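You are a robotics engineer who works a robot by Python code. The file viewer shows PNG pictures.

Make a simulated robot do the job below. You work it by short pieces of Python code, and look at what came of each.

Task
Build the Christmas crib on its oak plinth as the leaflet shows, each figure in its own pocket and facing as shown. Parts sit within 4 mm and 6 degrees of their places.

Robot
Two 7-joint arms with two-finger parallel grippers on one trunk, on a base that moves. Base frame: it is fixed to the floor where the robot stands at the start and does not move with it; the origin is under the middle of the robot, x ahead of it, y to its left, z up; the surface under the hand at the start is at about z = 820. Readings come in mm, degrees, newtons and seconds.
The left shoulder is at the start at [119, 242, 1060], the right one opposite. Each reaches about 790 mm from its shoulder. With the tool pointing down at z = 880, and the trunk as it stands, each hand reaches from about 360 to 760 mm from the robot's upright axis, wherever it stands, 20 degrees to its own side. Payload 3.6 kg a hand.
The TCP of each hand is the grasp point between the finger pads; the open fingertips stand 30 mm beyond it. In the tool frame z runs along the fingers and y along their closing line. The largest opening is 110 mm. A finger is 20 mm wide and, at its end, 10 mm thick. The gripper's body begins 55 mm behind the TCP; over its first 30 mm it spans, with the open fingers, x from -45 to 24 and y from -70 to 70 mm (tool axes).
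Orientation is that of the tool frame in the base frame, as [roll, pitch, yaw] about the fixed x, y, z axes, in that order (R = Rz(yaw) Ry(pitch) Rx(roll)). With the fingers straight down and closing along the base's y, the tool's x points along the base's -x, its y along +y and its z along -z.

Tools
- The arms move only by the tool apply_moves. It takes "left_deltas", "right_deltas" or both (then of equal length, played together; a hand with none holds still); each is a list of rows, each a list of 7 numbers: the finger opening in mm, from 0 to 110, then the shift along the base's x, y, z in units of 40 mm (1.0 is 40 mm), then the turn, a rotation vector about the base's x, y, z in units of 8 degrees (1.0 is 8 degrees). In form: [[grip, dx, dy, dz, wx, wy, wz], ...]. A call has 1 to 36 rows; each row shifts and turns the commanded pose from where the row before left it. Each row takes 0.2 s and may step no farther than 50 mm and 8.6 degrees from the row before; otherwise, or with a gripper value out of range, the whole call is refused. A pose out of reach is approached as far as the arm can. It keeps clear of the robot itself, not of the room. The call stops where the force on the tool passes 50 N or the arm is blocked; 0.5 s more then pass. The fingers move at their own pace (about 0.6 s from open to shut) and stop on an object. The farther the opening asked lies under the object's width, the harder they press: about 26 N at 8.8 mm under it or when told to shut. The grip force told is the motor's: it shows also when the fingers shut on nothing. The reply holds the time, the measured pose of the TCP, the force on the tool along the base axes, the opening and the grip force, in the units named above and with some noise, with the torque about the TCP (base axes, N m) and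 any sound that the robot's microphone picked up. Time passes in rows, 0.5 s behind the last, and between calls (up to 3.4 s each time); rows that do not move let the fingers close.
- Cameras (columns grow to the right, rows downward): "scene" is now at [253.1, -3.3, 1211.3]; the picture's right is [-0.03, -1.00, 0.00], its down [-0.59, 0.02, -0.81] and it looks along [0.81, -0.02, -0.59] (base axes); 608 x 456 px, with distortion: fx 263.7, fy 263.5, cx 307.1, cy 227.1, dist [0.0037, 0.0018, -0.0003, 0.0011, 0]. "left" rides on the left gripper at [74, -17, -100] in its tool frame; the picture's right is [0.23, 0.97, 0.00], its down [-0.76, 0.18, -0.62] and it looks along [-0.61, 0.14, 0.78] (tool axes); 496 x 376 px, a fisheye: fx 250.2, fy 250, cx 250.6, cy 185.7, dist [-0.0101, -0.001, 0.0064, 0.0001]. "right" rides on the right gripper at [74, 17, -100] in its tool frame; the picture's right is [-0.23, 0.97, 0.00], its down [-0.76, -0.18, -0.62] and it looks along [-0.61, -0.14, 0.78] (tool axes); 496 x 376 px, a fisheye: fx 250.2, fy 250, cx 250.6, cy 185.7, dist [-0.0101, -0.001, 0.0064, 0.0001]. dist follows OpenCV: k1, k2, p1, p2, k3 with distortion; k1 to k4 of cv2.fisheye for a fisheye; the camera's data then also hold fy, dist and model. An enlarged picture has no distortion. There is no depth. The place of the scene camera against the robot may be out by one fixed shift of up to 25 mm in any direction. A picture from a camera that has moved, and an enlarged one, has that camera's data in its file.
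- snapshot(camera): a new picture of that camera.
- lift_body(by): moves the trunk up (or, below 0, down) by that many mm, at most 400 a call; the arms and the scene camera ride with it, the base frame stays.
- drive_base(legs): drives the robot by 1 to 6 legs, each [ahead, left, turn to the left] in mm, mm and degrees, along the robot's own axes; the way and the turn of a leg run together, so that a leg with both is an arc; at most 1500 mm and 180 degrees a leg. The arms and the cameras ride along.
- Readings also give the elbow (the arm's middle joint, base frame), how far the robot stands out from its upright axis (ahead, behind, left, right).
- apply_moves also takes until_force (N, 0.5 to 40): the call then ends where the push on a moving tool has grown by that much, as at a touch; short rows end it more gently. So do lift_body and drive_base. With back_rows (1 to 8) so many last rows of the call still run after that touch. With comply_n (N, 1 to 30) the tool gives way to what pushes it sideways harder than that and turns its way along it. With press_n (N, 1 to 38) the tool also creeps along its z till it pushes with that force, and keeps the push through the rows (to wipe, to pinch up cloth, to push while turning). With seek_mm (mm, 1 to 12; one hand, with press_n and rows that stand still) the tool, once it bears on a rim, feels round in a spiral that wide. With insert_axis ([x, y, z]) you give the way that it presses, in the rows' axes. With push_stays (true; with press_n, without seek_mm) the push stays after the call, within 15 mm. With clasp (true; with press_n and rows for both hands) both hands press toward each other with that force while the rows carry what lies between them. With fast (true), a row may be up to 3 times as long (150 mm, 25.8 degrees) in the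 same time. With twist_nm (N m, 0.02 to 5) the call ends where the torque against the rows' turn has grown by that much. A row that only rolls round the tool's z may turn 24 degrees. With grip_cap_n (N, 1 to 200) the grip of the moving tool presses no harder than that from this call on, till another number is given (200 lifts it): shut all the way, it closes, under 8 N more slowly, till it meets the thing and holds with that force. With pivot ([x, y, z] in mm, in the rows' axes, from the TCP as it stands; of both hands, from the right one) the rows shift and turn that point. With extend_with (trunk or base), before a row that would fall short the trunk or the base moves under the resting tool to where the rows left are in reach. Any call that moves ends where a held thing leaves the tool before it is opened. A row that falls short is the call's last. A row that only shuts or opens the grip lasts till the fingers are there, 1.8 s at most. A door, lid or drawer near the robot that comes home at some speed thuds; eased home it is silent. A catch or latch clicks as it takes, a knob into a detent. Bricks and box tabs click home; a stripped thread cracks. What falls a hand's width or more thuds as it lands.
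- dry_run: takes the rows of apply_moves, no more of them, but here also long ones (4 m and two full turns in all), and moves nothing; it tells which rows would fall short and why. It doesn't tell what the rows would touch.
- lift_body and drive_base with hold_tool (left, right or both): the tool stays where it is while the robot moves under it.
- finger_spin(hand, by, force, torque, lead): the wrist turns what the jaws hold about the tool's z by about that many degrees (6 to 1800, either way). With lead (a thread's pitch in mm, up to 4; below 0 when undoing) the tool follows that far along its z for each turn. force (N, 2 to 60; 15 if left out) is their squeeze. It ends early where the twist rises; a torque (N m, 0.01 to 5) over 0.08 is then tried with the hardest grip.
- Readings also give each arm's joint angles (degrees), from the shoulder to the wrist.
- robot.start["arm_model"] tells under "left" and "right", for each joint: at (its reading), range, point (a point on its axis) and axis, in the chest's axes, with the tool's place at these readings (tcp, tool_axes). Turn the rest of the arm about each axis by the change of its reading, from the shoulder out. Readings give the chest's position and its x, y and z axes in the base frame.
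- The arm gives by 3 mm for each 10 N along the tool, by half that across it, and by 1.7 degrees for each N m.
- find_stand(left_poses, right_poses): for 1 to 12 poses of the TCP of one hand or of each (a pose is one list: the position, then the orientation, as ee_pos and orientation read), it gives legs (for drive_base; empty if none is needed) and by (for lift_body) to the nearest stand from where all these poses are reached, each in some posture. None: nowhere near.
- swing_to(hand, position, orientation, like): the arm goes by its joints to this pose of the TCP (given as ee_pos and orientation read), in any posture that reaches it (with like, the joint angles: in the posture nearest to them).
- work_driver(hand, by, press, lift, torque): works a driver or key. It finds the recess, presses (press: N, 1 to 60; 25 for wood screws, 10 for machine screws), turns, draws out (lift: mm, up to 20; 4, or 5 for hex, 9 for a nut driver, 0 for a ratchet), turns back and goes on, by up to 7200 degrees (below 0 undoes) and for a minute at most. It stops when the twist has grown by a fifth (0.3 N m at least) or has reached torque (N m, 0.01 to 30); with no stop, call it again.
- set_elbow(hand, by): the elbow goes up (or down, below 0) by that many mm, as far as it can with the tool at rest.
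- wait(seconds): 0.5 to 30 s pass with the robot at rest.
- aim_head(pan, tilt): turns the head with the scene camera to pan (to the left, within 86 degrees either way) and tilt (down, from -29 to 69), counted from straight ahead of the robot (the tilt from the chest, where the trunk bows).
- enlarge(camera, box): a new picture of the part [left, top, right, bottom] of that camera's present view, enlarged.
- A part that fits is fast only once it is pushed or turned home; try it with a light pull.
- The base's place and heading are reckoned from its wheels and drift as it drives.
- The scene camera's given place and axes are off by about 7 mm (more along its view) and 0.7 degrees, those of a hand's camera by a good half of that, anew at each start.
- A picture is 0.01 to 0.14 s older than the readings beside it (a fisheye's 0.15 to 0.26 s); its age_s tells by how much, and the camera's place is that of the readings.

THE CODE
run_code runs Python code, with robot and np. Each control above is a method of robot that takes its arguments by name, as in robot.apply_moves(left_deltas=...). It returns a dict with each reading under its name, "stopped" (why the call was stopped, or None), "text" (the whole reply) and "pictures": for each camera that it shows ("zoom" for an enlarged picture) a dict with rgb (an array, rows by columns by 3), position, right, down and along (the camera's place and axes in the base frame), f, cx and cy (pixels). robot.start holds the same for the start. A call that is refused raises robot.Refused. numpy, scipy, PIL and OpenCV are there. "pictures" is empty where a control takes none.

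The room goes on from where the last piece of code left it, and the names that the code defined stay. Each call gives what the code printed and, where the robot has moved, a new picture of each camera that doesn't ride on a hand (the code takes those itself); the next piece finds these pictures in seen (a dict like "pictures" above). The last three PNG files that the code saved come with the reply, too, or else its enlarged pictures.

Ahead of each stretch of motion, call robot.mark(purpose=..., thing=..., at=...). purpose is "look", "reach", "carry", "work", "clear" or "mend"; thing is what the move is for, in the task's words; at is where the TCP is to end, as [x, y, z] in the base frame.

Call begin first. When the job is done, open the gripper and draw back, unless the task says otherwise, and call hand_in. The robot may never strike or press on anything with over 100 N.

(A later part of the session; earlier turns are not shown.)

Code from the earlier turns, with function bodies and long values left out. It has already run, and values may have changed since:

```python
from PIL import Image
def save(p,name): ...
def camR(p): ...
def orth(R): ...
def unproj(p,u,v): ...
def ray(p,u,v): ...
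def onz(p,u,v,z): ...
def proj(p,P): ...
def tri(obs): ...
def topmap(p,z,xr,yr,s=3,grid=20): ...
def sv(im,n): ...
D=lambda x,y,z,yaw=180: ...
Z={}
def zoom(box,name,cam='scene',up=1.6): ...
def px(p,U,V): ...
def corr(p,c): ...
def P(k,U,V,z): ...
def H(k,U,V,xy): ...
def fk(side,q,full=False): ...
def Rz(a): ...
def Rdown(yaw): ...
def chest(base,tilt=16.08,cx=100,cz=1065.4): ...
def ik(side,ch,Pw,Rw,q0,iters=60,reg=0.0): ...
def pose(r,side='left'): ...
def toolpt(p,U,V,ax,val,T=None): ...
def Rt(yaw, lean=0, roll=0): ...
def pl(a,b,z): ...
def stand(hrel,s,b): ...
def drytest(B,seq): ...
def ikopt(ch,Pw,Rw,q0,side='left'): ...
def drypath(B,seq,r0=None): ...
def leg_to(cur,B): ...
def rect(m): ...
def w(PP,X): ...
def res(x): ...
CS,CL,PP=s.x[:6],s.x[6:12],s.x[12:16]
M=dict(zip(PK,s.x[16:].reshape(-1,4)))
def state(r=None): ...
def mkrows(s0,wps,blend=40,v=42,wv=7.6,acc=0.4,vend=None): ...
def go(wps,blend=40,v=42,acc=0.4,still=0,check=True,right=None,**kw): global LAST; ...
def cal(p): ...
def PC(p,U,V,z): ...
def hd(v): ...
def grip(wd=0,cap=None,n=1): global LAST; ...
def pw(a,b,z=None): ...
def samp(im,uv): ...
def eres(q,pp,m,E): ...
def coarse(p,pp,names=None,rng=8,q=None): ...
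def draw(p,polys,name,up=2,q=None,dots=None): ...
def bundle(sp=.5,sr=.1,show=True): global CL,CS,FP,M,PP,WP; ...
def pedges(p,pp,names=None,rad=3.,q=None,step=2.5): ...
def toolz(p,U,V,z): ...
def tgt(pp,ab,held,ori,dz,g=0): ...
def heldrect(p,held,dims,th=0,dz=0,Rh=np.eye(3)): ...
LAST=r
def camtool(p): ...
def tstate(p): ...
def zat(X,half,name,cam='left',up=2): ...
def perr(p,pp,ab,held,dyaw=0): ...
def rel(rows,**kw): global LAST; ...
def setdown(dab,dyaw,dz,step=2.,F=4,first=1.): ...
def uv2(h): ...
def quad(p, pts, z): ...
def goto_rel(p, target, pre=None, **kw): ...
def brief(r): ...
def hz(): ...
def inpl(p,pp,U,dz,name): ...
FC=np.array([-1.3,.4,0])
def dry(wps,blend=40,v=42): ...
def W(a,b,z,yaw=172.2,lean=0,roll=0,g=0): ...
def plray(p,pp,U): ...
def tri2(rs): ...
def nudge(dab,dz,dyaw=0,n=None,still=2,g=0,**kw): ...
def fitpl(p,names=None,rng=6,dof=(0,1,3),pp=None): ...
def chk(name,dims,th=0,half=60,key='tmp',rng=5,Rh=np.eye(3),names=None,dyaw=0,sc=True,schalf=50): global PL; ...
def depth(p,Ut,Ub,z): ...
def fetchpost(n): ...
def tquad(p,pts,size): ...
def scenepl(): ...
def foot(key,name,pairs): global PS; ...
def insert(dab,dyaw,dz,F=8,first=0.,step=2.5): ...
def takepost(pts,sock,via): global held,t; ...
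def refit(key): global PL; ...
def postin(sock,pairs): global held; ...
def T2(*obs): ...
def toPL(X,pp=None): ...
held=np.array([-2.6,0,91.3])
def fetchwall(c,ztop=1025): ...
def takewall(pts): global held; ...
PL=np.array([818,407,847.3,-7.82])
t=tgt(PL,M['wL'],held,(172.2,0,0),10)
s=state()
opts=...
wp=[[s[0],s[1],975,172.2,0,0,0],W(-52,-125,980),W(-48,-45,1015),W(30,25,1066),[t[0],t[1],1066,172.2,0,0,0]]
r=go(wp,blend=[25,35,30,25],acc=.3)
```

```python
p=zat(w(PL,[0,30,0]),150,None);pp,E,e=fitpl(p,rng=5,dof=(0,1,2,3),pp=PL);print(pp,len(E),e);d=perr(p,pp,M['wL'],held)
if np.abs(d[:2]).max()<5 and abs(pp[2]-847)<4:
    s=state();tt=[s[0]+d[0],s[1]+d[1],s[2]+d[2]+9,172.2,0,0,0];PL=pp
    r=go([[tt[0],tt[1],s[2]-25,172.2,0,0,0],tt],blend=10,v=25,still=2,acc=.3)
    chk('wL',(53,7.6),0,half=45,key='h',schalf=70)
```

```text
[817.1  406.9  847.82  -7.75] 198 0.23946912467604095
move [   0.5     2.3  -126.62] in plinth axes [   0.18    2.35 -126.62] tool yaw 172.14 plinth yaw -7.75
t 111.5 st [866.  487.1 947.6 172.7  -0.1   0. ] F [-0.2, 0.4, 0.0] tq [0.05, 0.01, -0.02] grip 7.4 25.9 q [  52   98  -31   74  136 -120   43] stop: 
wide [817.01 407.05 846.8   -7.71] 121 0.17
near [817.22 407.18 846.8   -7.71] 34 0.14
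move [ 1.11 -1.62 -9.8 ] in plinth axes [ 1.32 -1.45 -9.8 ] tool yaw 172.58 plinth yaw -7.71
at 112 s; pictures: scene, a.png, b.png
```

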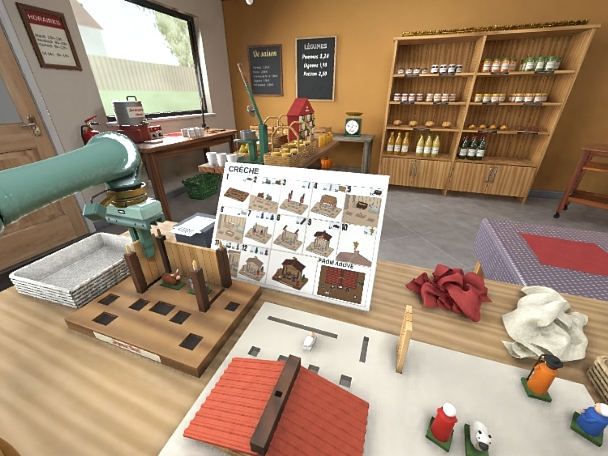

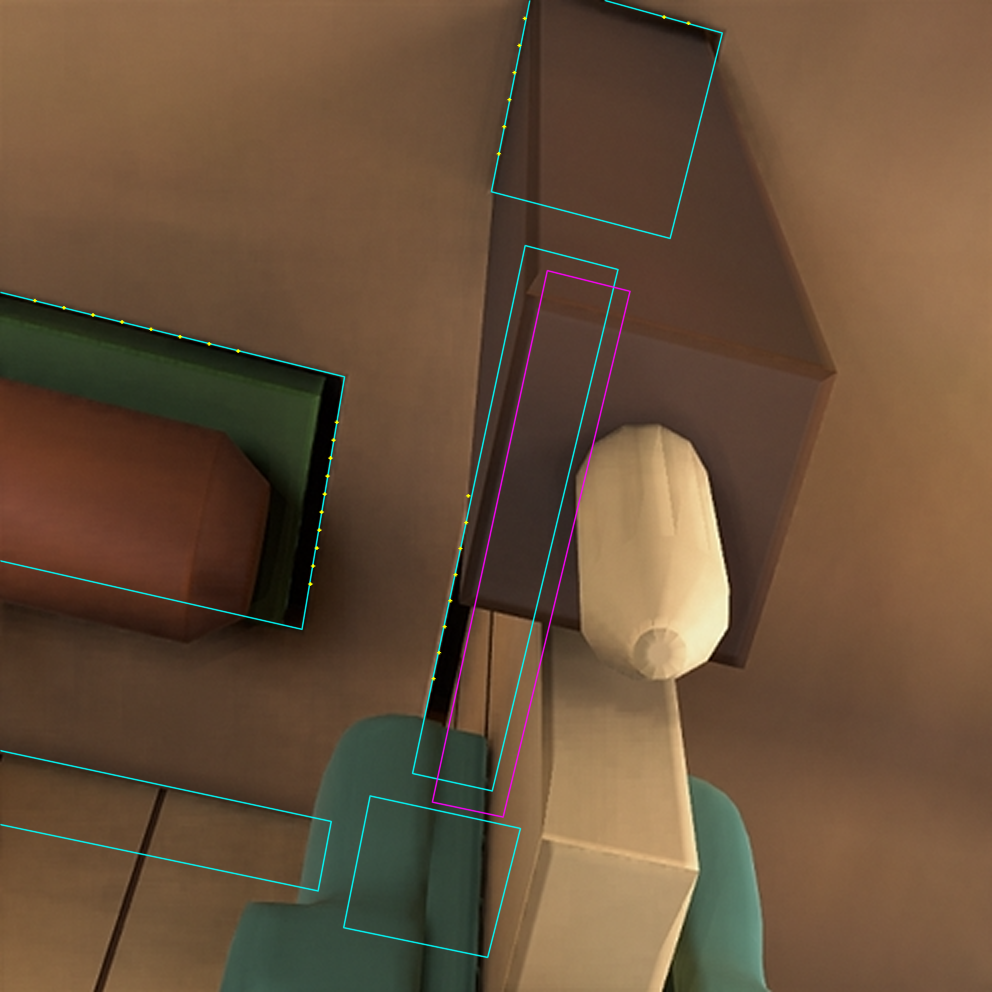

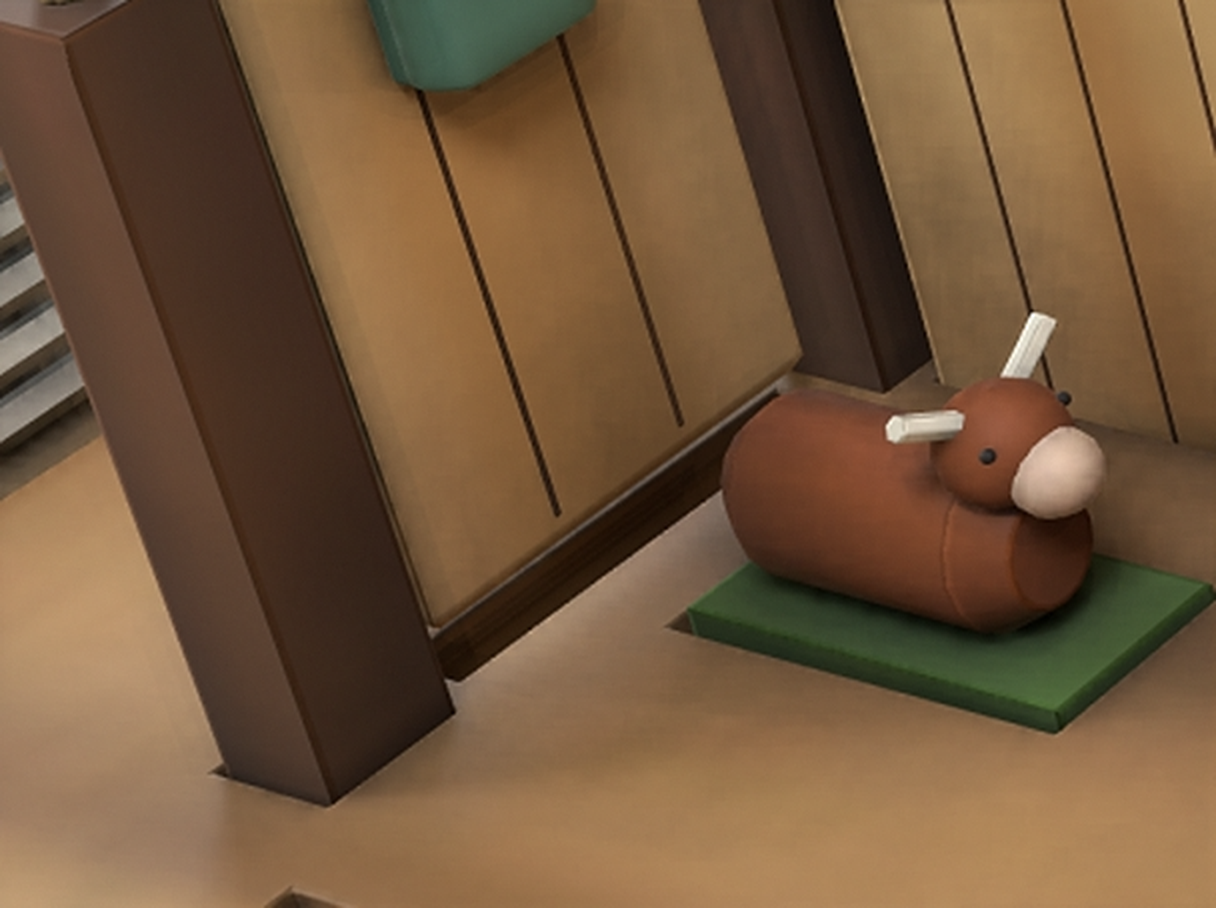

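```python
def onplane(rayv,ax,val):
    o,d=rayv;return o+d*(val-o[ax])/d[ax]
PS=fitpl(Z['hs'],rng=0,dof=(0,1),pp=scenepl())[0];print(PS)
for z in (8,9.8,11): print(z,[onplane(plray(Z['h'],PL,U),2,z) for U in [(467,612),(445,722)]])
for b in (81.0,81.5):
    print(b,[onplane(plray(Z['hs'],PS,U),1,b) for U in [(434,622),(803,352)]])
print('slot corner',onplane(plray(Z['hs'],PS,(459,681)),2,0),M['wL'])
print('top',toolz(Z['h'],541,836,-16.1),toolz(Z['h'],698,870,-16.1))
```

```text
scene wide [813.86 402.75 847.84  -7.9 ] 328 0.14
[813.76 402.6  847.84  -7.9 ]
8 [array([44.44, 81.23,  8.  ]), array([56.34, 81.44,  8.  ])]
9.8 [array([43.74, 81.13,  9.8 ]), array([55.53, 81.35,  9.8 ])]
11 [array([43.27, 81.07, 11.  ]), array([54.99, 81.29, 11.  ])]
81.0 [array([12.83, 81.  ,  7.76]), array([65.98, 81.  ,  7.82])]
81.5 [array([13.16, 81.5 ,  7.37]), array([66.36, 81.5 ,  7.43])]
slot corner [12.45 79.67  0.  ] [39.36 84.01 54.4   8.9 ]
top [ 24.54  -4.08 -16.1 ] [ 24.49   3.76 -16.1 ]
at 112 s; pictures: 544_zoom.png
```

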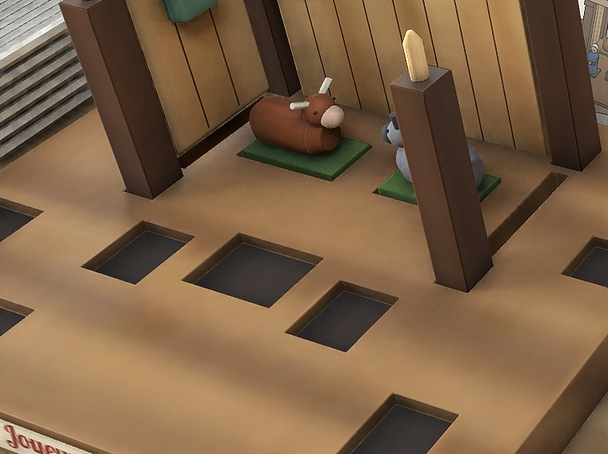

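```python
insert((.4,-1.15),-.2,29,first=3,F=8)
Z['tmp']=zat(w(PP,[40,60,40]),110,'b.png','scene')
```

```text
t 114.9 st [866.5 485.8 922.9 172.7   0.1  -0.2] F [1.0, 0.0, 1.9] tq [0.01, 0.0, 0.03] grip 7.4 25.6 q [  52   99  -36   76  133 -112   39] stop: stopped in row 13 (left hand): the force on the tool changed by as much as was asked; the commanded pose now l
sank 24.1
at 115 s; pictures: scene, b.png
```

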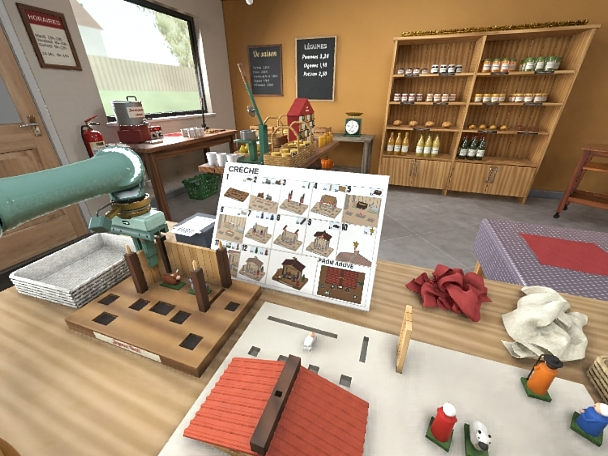

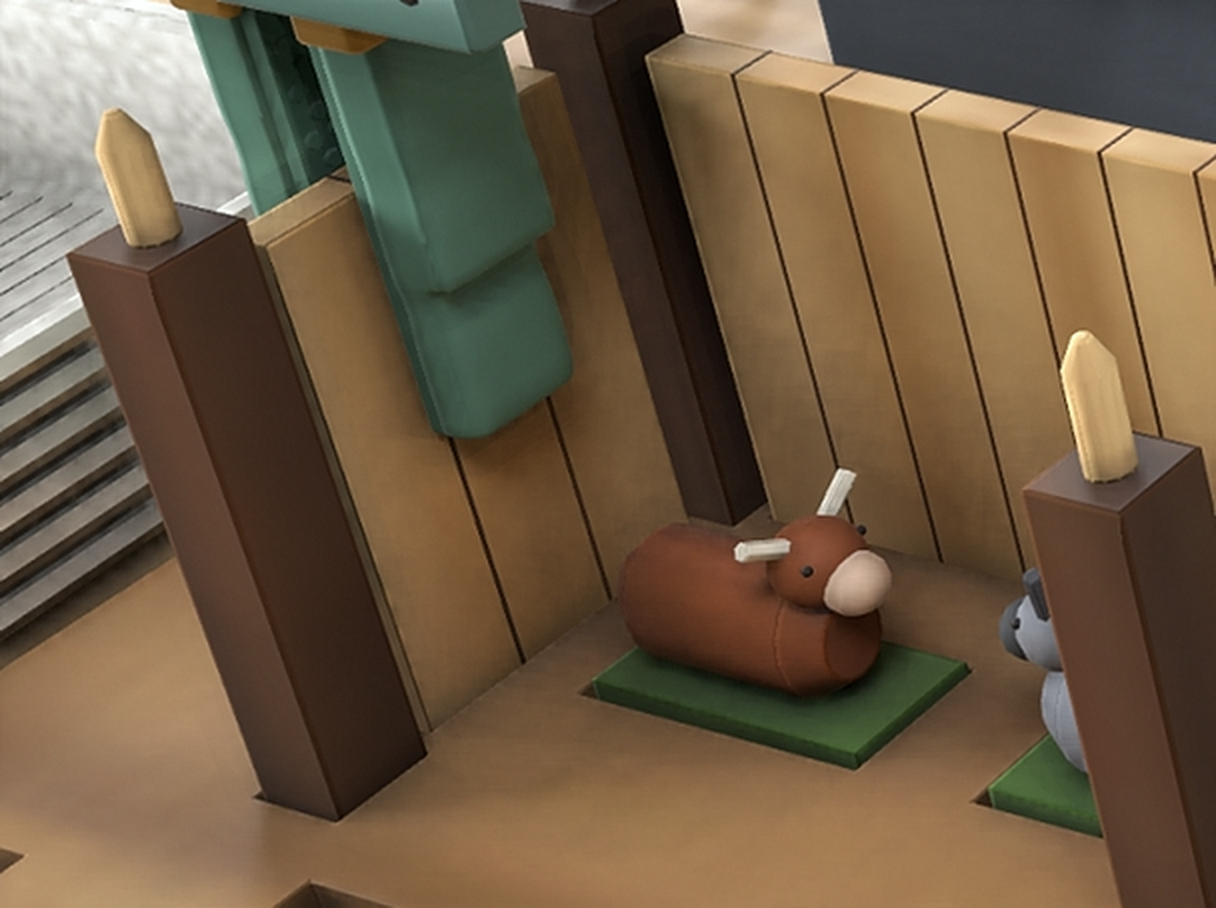

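```python
fetchwall([772.8,-64.5])
```

```text
t 115.5 st [865.6 485.5 922.2 172.7   0.1  -0.2] F [0.1, 0.5, 0.5] tq [0.0, 0.02, -0.02] grip 26.0 0.0 q [  52   99  -36   76  133 -112   39] stop: 
NOT RUN left hand would fall short: row 18 (row 18: joint 2 at its end (1 is at the shoulder); short by 22.0 mm and 0.0 degrees; another posture of the arm reaches the last pose; with extend_with the robot looks for a place from which the rows are in reach)
Traceback (most recent call last):
  File "code78", line 2, in <module>
    fetchwall([772.8,-64.5])
    ~~~~~~~~~^^^^^^^^^^^^^^^
  File "code71", line 6, in fetchwall
    Z['g']=zat([g[0],g[1],900],50,'a.png');print(tstate(Z['g']))
           ~~~^^^^^^^^^^^^^^^^^^^^^^^^^^^^
  File "code36", line 10, in zat
    p=zoom([max(0,c[0]-h),max(0,c[1]-hy),min(Ww,c[0]+h),min(Hh,c[1]+hy)],name,cam,up)
  File "code9", line 5, in zoom
    r=robot.enlarge(camera=cam,box=[int(round(b)) for b in box]); p=r['pictures']['zoom']
Refused: -94 is not a number from 0 to 496
at 115 s; pictures: scene
```

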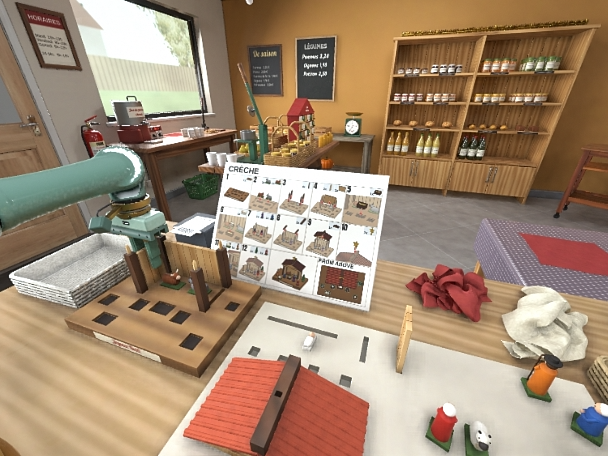

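```python
s=state();g=np.r_[772.8,-64.5,0]-Rt(172.2)@FC;end=[[g[0],g[1],975,172.2,0,0,28],[g[0],g[1],920,172.2,0,0,28]]
test=[[g[0],g[1],975,172.2,0,0,28],[700,-200,950,172.2,0,0,28]]
opts={'a':[[s[0],s[1],1005,172.2,0,0,26],W(30,-120,1005),W(10,-250,960)]+end,
'b':[[s[0],s[1],1005,172.2,0,0,26],W(10,20,1000),W(-50,-60,930),W(-10,-300,940)]+end,
'c':[[s[0],s[1],985,172.2,0,0,26],W(39,-130,985)]+end,
'd':[[s[0],s[1],985,172.2,0,0,26],W(39,20,985),W(39,-130,940),W(20,-300,950)]+end}
for k,v in opts.items(): print(k,dry(v,blend=22),'||',dry(v+test,blend=22)[:100])
```

```text
a left hand would fall short: row 17 (row 17: joint 2 at its end (1 is at the shoulder); short by 11.0 mm and 0.0 degrees; another posture of the arm reaches the last pose; with extend_with the robot looks for a place from which the || left hand would fall short: row 17, 19, 20, 21, 22, 23 (row 17: joint 1, 2 at its end (1 is at the s
b every row is in reach || every row is in reach
c left hand would fall short: row 16 (row 16: joint 2 at its end (1 is at the shoulder); short by 12.0 mm and 0.0 degrees; another posture of the arm reaches the last pose; with extend_with the robot looks for a place from which the || left hand would fall short: row 17, 18, 19, 20, 21, 22, 23 (row 17: joint 2 at its end (1 is at the 
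d left hand would fall short: row 16 (row 16: joint 2 at its end (1 is at the shoulder); short by 11.0 mm and 0.0 degrees; another posture of the arm reaches the last pose; with extend_with the robot looks for a place from which the || left hand would fall short: row 17, 18, 19, 20, 21, 22, 23 (row 17: joint 2 at its end (1 is at the
at 115 s; pictures: scene
```

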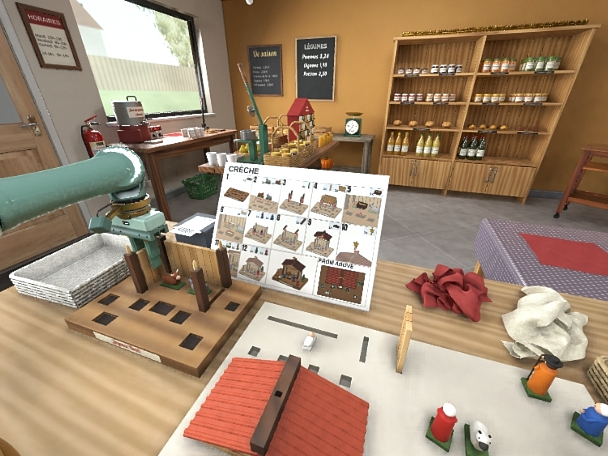

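```python
r=go([[s[0],s[1],1005,172.2,0,0,26],W(10,20,1000,g=26),W(-52,-60,930,g=26),W(-10,-280,945,g=28),[g[0],g[1],995,172.2,0,0,28],[g[0],g[1],920,172.2,0,0,28]],blend=22,still=2,acc=.3)
if r: Z['g']=zat([g[0],g[1],900],50,'a.png');print(tstate(Z['g']))
```

```text
t 120.1 st [770.9 -64.9 921.6 171.7  -0.4   0.3] F [0.2, 0.7, -0.3] tq [0.0, 0.01, -0.02] grip 27.5 0.1 q [ 100   30  -72   92  134 -132  129] stop: 
[770.83 -65.29 921.24 171.75  -0.44   0.35]
at 120 s; pictures: scene, a.png
```

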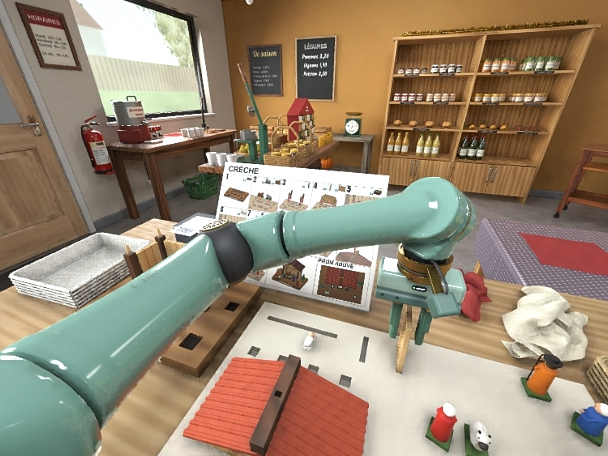

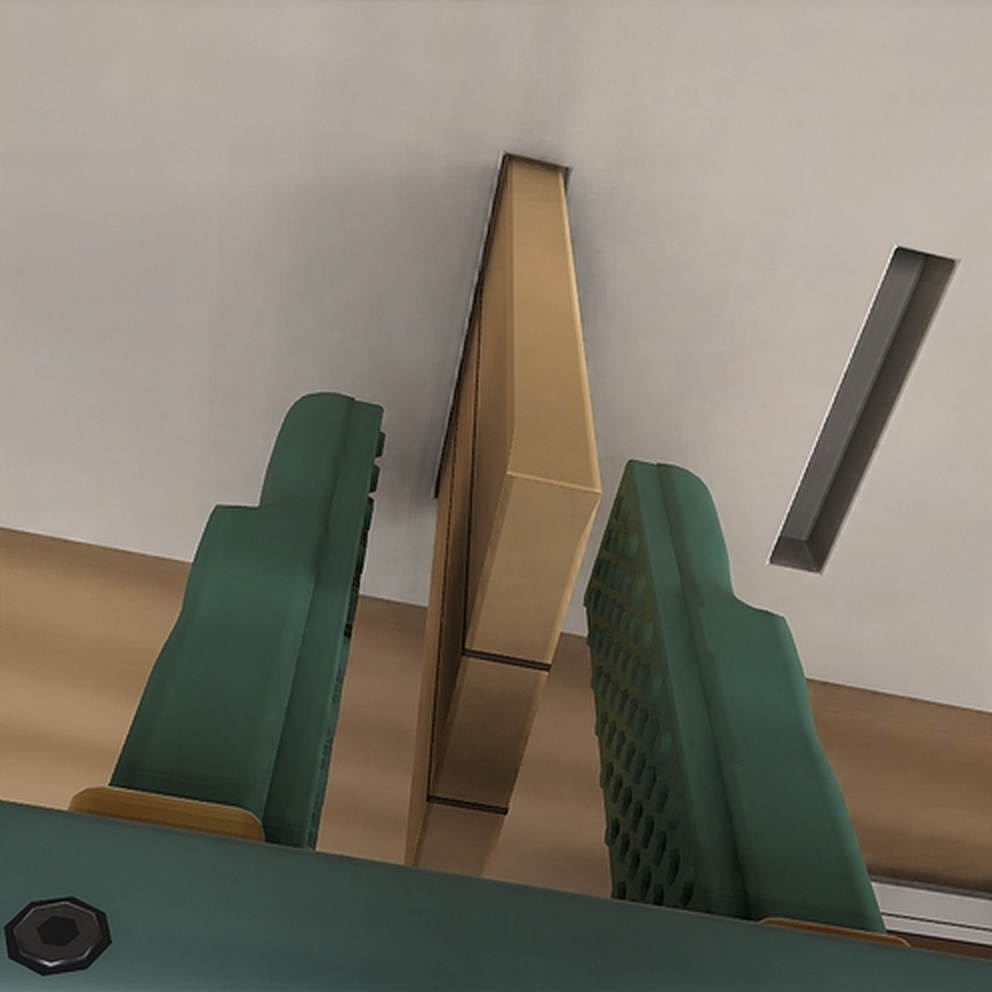

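```python
takewall([(510,472),(601,493),(463,653),(551,668),(427,798),(508,810)])
ln=state()[4];PL=np.array([817.8,405.8,846.5,-7.82]);held[2]+=1
t=tgt(PL,[39.36,-108],held,(172.2,ln,0),10);print(held,np.array(t));s=state()
robot.mark(purpose='carry',thing='side wall',at=[*map(float,w(PL,[38,-84,0])[:2]),925])
r=go([[s[0],s[1],970,172.2,ln,0,0],W(37,-200,965,lean=ln),t],blend=[22,50],still=2,acc=.3)
if r and not r['stopped']: chk('wR',(53,7.6),0,half=55,key='h',schalf=70)
```

```text
top centre [ -1.67   0.34 -14.15] th -0.5034178529159292 [7.54 7.96 7.99]
t 120.8 st [770.8 -64.5 921.3 171.7  -0.5   0.3] F [-0.4, 0.2, 0.1] tq [0.01, 0.0, 0.02] grip 7.2 26.1 q [ 100   30  -72   92  134 -132  129] stop: 
[-1.67  0.   93.65] [841.26 293.56 950.16 172.2   -0.5    0.     0.  ]
t 123.9 st [842.3 295.6 951.  172.1  -0.1   0. ] F [0.1, 1.0, -0.2] tq [0.01, 0.01, 0.0] grip 7.2 26.6 q [  93   84  -61  101  141 -134   88] stop: 
wide [819.06 404.8  846.31  -7.78] 132 0.13
near [819.25 405.04 846.31  -7.78] 54 0.24
move [ 2.08 22.36 -9.68] in plinth axes [-0.97 22.43 -9.68] tool yaw 172.2 plinth yaw -7.78
at 124 s; pictures: scene, a.png, b.png
```

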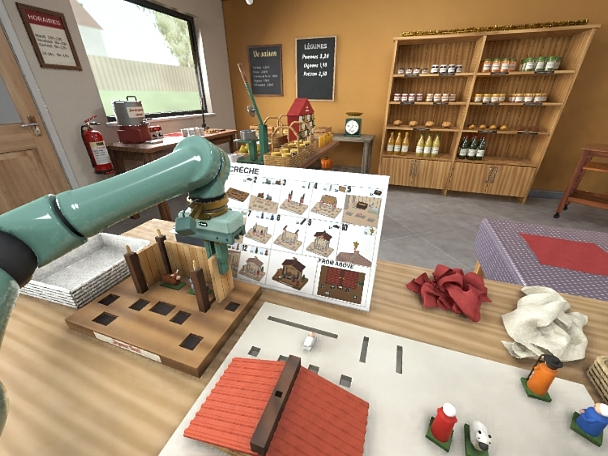

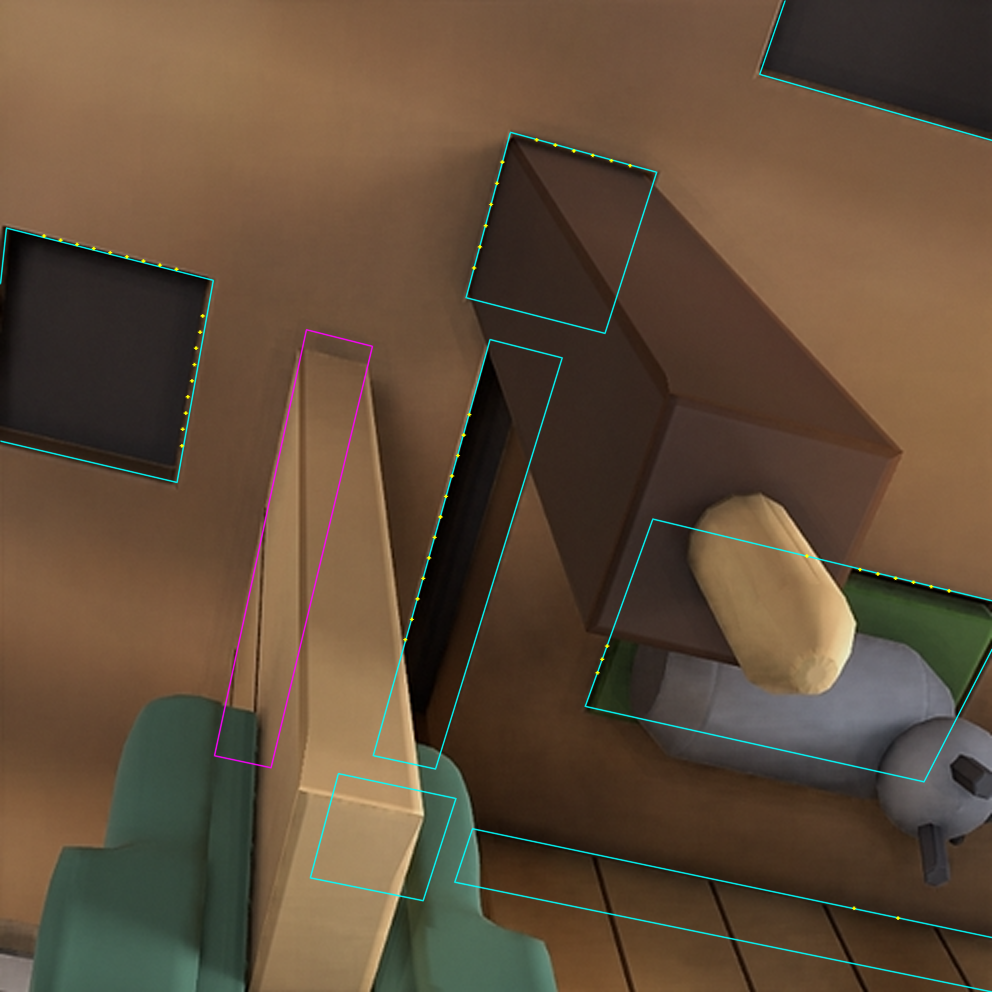

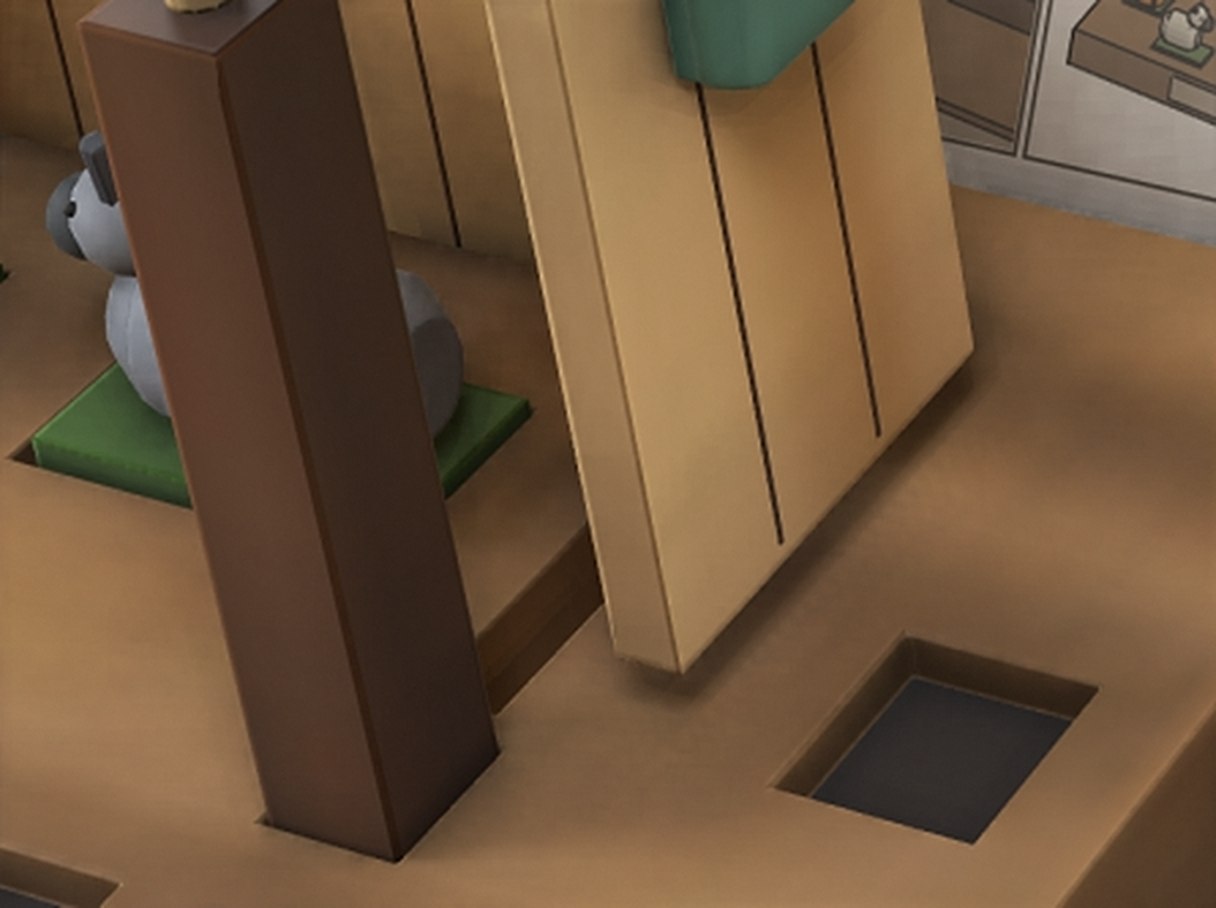

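```python
f=foot('h','wR',[((301,346),(680,671)),((368,362),(616,654))]);print(inpl(Z['hs'],PS,(974,348),f[:,2].mean(),'wR'))
print(toolz(Z['h'],301,789,-14.2),toolz(Z['h'],423,815,-14.2))
```

```text
scene wide [813.87 402.8  847.79  -7.9 ] 295 0.18
scene near [813.81 402.53 847.79  -7.9 ]
[-23.82 -26.37  10.14] 0.03 tool [23.12 -3.94 93.29]
[-23.87 -18.64  10.07] 0.02 tool [23.17  3.79 93.37]
[ 29.45 -26.49  10.1 ]
[ 23.86  -3.94 -14.2 ] [ 23.84   3.73 -14.2 ]
at 124 s; pictures: 583_zoom.png
```

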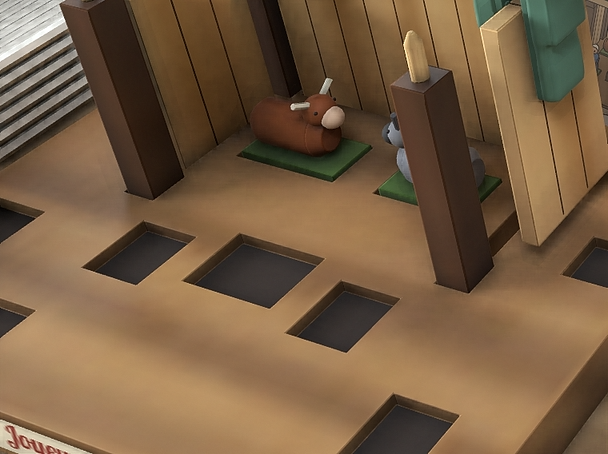

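```python
held=np.array([-3.45,-.08,93.3])
R_=Rz(PL[3]);rel([[0,*(R_@d)] for d in [(-2.2,2,0),(-.6,5,-1),(0,7,-1.5),(0,6,-1.5),(0,2.5,-1),(0,0,0),(0,0,0)]])
d=chk('wR',(53.2,7.7),0,half=45,key='h',schalf=70)
```

```text
t 125.4 st [843.8 317.2 945.6 172.1  -0.2   0. ] F [0.6, -0.4, 0.2] tq [0.0, 0.01, 0.01] grip 7.2 26.3 q [  91   86  -61  100  140 -131   82] stop: 
wide [817.3  403.98 846.75  -7.86] 118 0.1
near [817.4  403.98 846.75  -7.86] 29 0.3
move [-0.32  0.64 -4.4 ] in plinth axes [-0.4   0.59 -4.4 ] tool yaw 172.16 plinth yaw -7.86
at 125 s; pictures: scene, a.png, b.png
```

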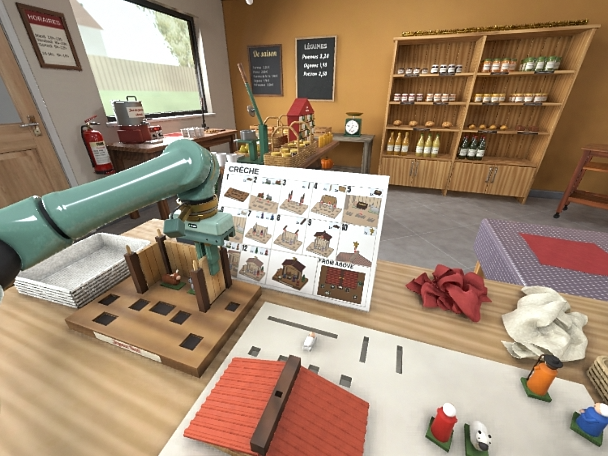

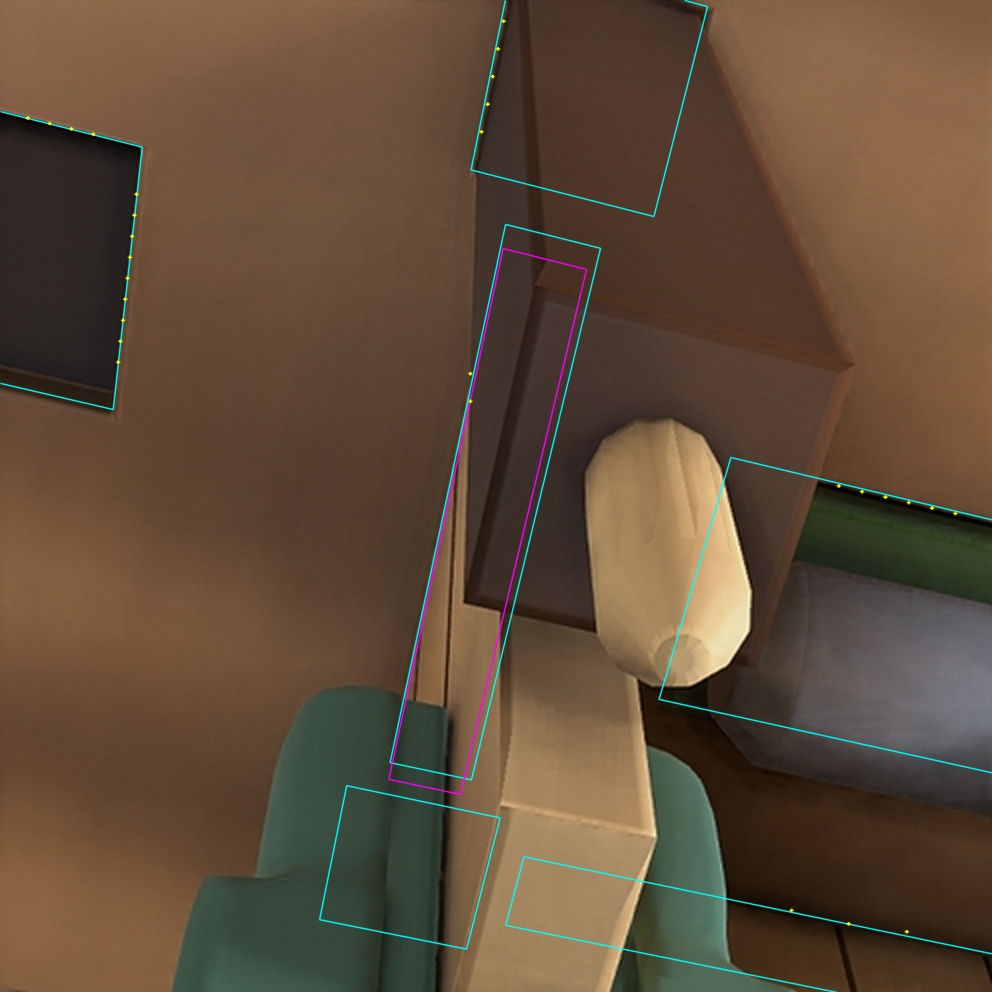

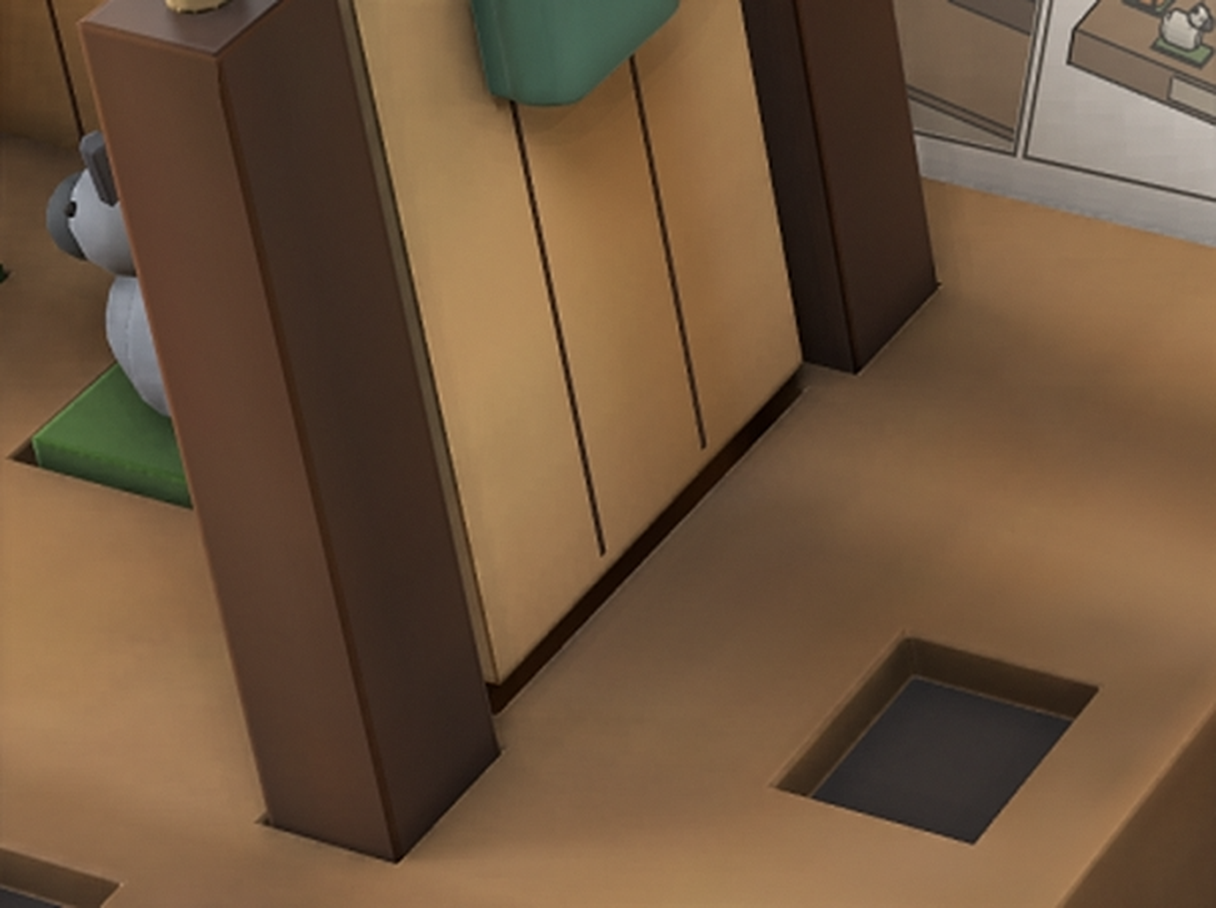

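```python
insert((-.4,.6),0,25,first=0,F=8)
Z['tmp']=zat(w(PP,[40,-60,40]),110,'b.png','scene')
p=robot.enlarge(camera='right',box=[270,105,345,200])['pictures']['zoom'];p['cam']='right';p['up']=2;Z['rm']=p;Image.fromarray(p['rgb']).resize((p['rgb'].shape[1]*2,p['rgb'].shape[0]*2),Image.LANCZOS).save('a.png')
print([PC('o2',*u,858.5) for u in [(224,683),(341,762),(272,855),(167,781)]])
```

```text
t 128.5 st [842.8 317.9 925.5 172.1  -0.1  -0.1] F [0.9, 0.9, 2.0] tq [0.04, 0.01, -0.03] grip 7.2 26.1 q [  88   87  -62  101  135 -125   78] stop: stopped in row 12 (left hand): the force on the tool changed by as much as was asked; the commanded pose now l
sank 20.2
[array([ 620.85, -232.45,  858.5 ]), array([ 646.43, -217.84,  858.5 ]), array([ 661.83, -261.67,  858.5 ]), array([ 636.19, -272.9 ,  858.5 ])]
at 129 s; pictures: scene, b.png, a.png
```

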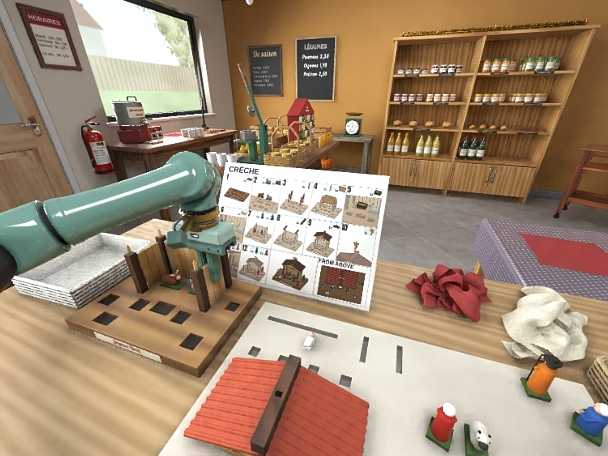

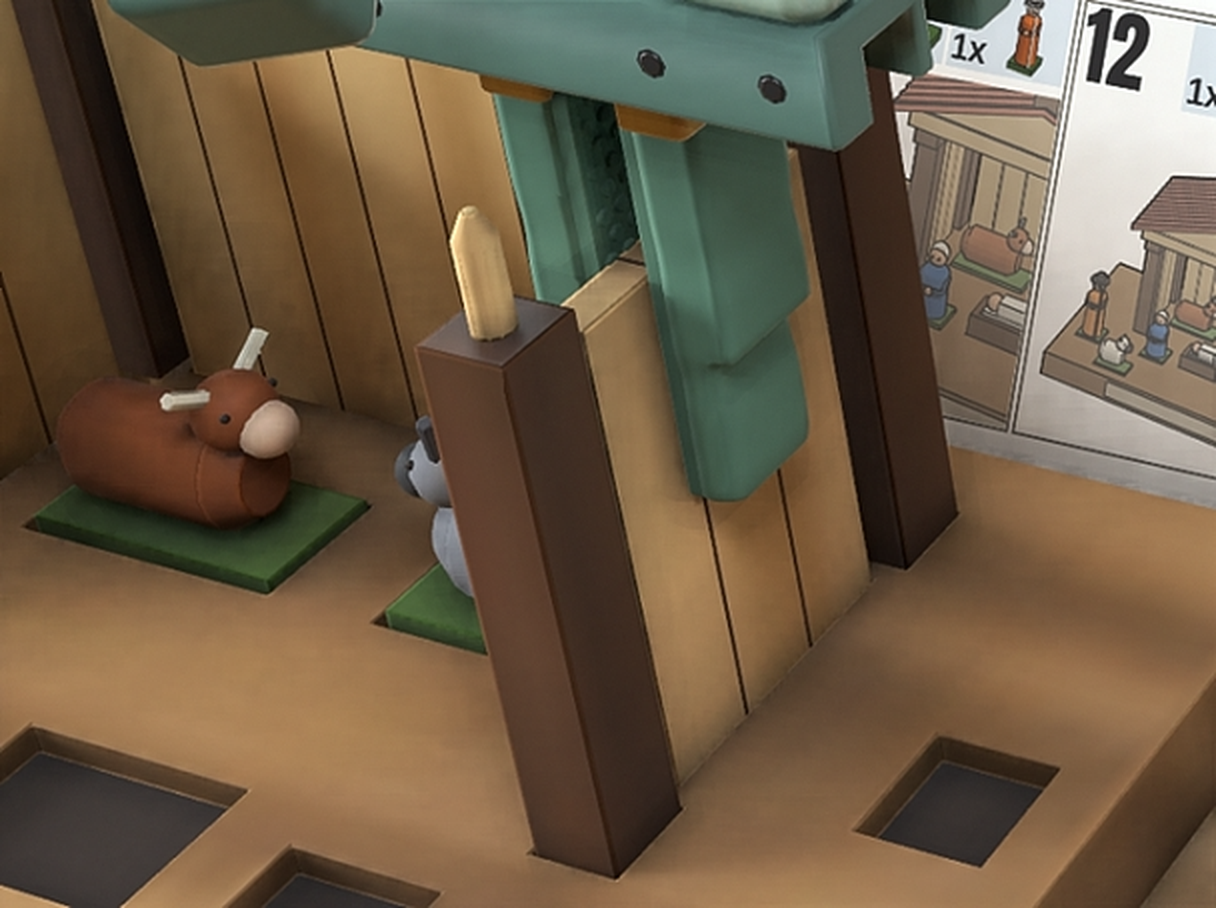

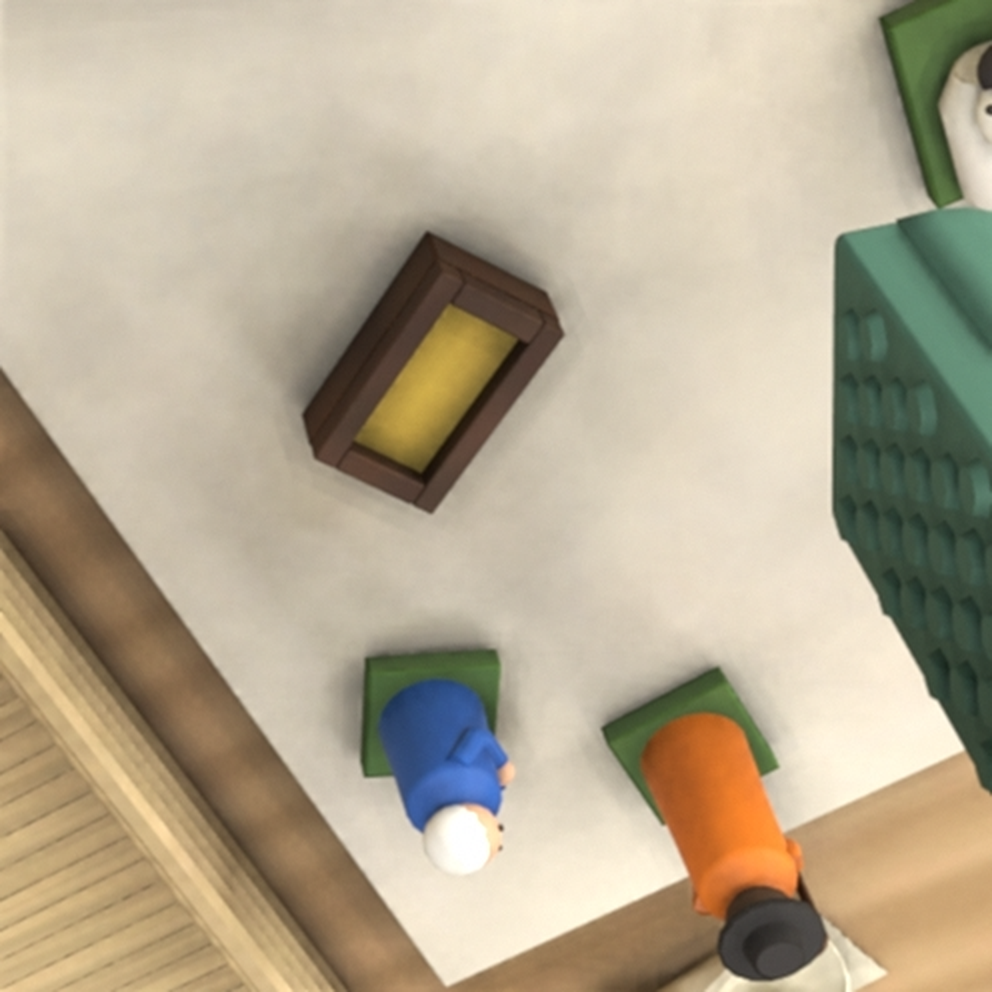

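```python
s=state();robot.mark(purpose='clear',thing='side wall',at=[float(s[0]),float(s[1]),990]);grip(26)
g=np.array([641.5,-246.]);robot.mark(purpose='reach',thing='manger',at=[641.5,-246,875])
r=go([[s[0],s[1],1000,172.2,0,0,26],W(20,-220,985,175,g=40),[g[0]+5,g[1]+20,975,200,0,0,64],[g[0],g[1],900,202,0,0,64]],blend=[22,60,35],still=2,acc=.3)
if r: Z['g']=zat([g[0],g[1],850],50,'a.png');print(tstate(Z['g']))
```

```text
t 129.1 st [842.3 315.9 924.4 172.1  -0.2  -0.1] F [-0.4, 0.7, -0.6] tq [-0.01, -0.01, -0.02] grip 26.2 0.0 q [  88   87  -62  101  135 -125   78] stop: 
t 133.8 st [ 640.7 -247.8  899.3  202.    -0.2   -0.1] F [0.3, 0.2, 0.2] tq [0.0, 0.02, 0.01] grip 63.5 0.0 q [ 110   -4  -90   69  130 -111  160] stop: 
[ 640.26 -246.94  898.49  201.88   -0.16   -0.01]
at 134 s; pictures: scene, a.png
```

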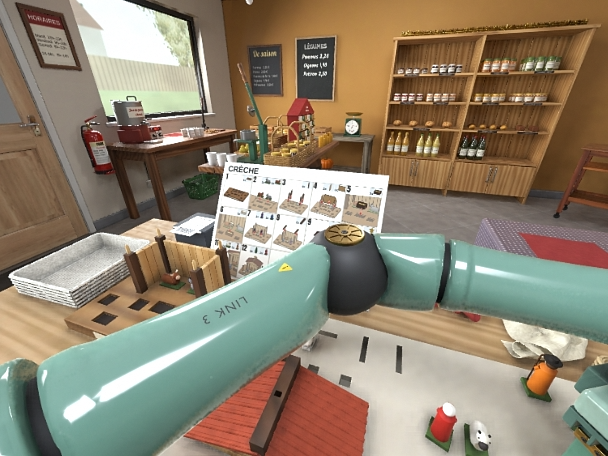

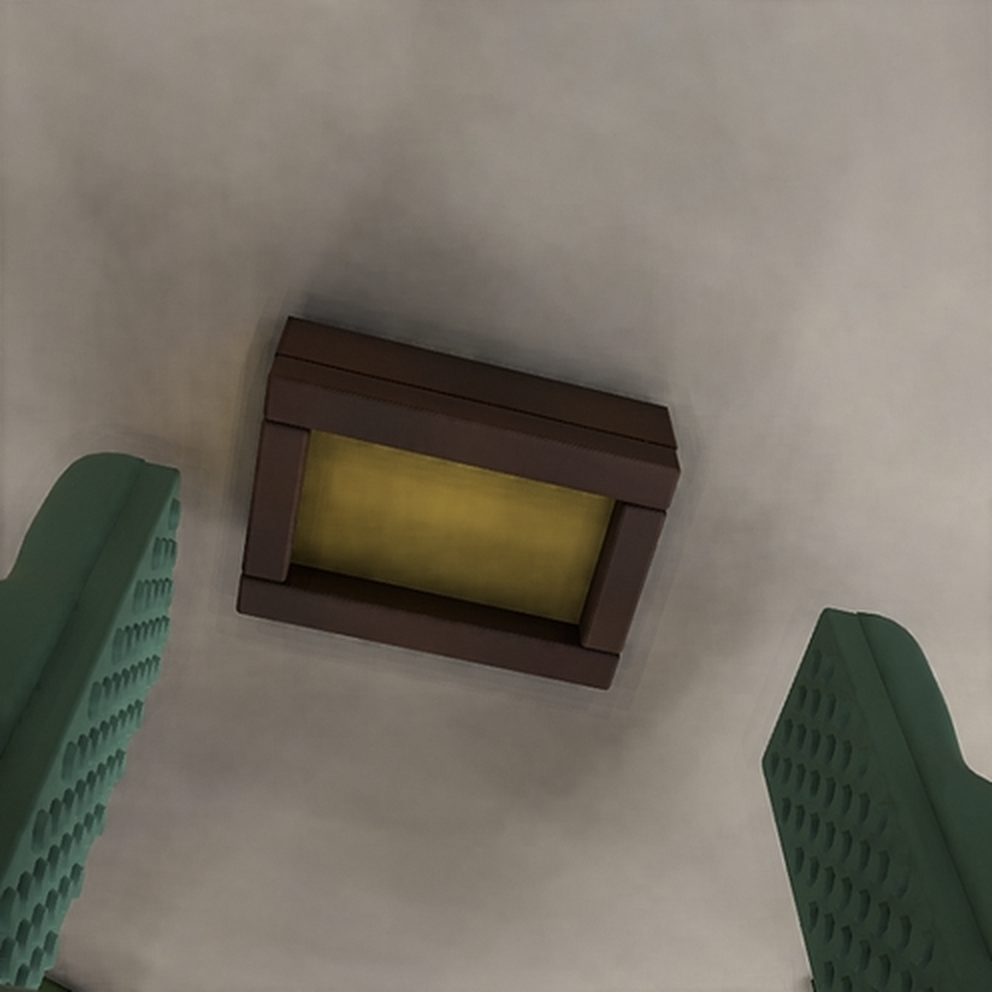

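```python
p=Z['g'];c,h=quad(p,[(268,376),(682,469),(610,689),(236,611)],858.5);print(depth(p,(268,376),(289,316),858.5),LAST['left_elbow'])
print('inner',[toPL(PC(p,*u,858.5),np.r_[c,h]) for u in [(312,430),(616,502),(579,648),(288,582)]],depth(p,(288,582),(293,563),858.5))
g=c-Rt(h)@FC
goto_rel(p,[g[0],g[1],876,h,0,0,58],v=18)
grip(0,20)
Z['g']=zat([g[0],g[1],850],45,'a.png');print(tstate(Z['g']))
```

```text
centre [ 640.46 -252.33  858.5 ] yaw 201.71 (np.float64(-158.6), np.float64(-158.2)) len 26.54 wid 42.58
18.7 [672.7, 40.7, 1081.6]
inner [array([ 8.75, 16.21,  0.  ]), array([  8.41, -15.75,   0.  ]), array([ -9.04, -16.42,   0.  ]), array([-8.48, 16.27,  0.  ])] 4.6
t 135.1 st [ 640.1 -253.7  878.1  202.1    0.2    0. ] F [0.4, 0.5, 0.0] tq [0.0, -0.03, 0.04] grip 58.7 0.0 q [ 107   -5  -91   68  126 -109  159] stop: 
t 136.0 st [ 640.4 -253.5  878.5  201.9    0.1   -0.2] F [-0.2, -0.2, 0.9] tq [-0.02, -0.01, 0.03] grip 43.7 18.6 q [ 107   -5  -91   67  127 -109  159] stop: 
[ 638.85 -253.39  876.54  201.92    0.1    -0.03]
at 136 s; pictures: scene, a.png
```

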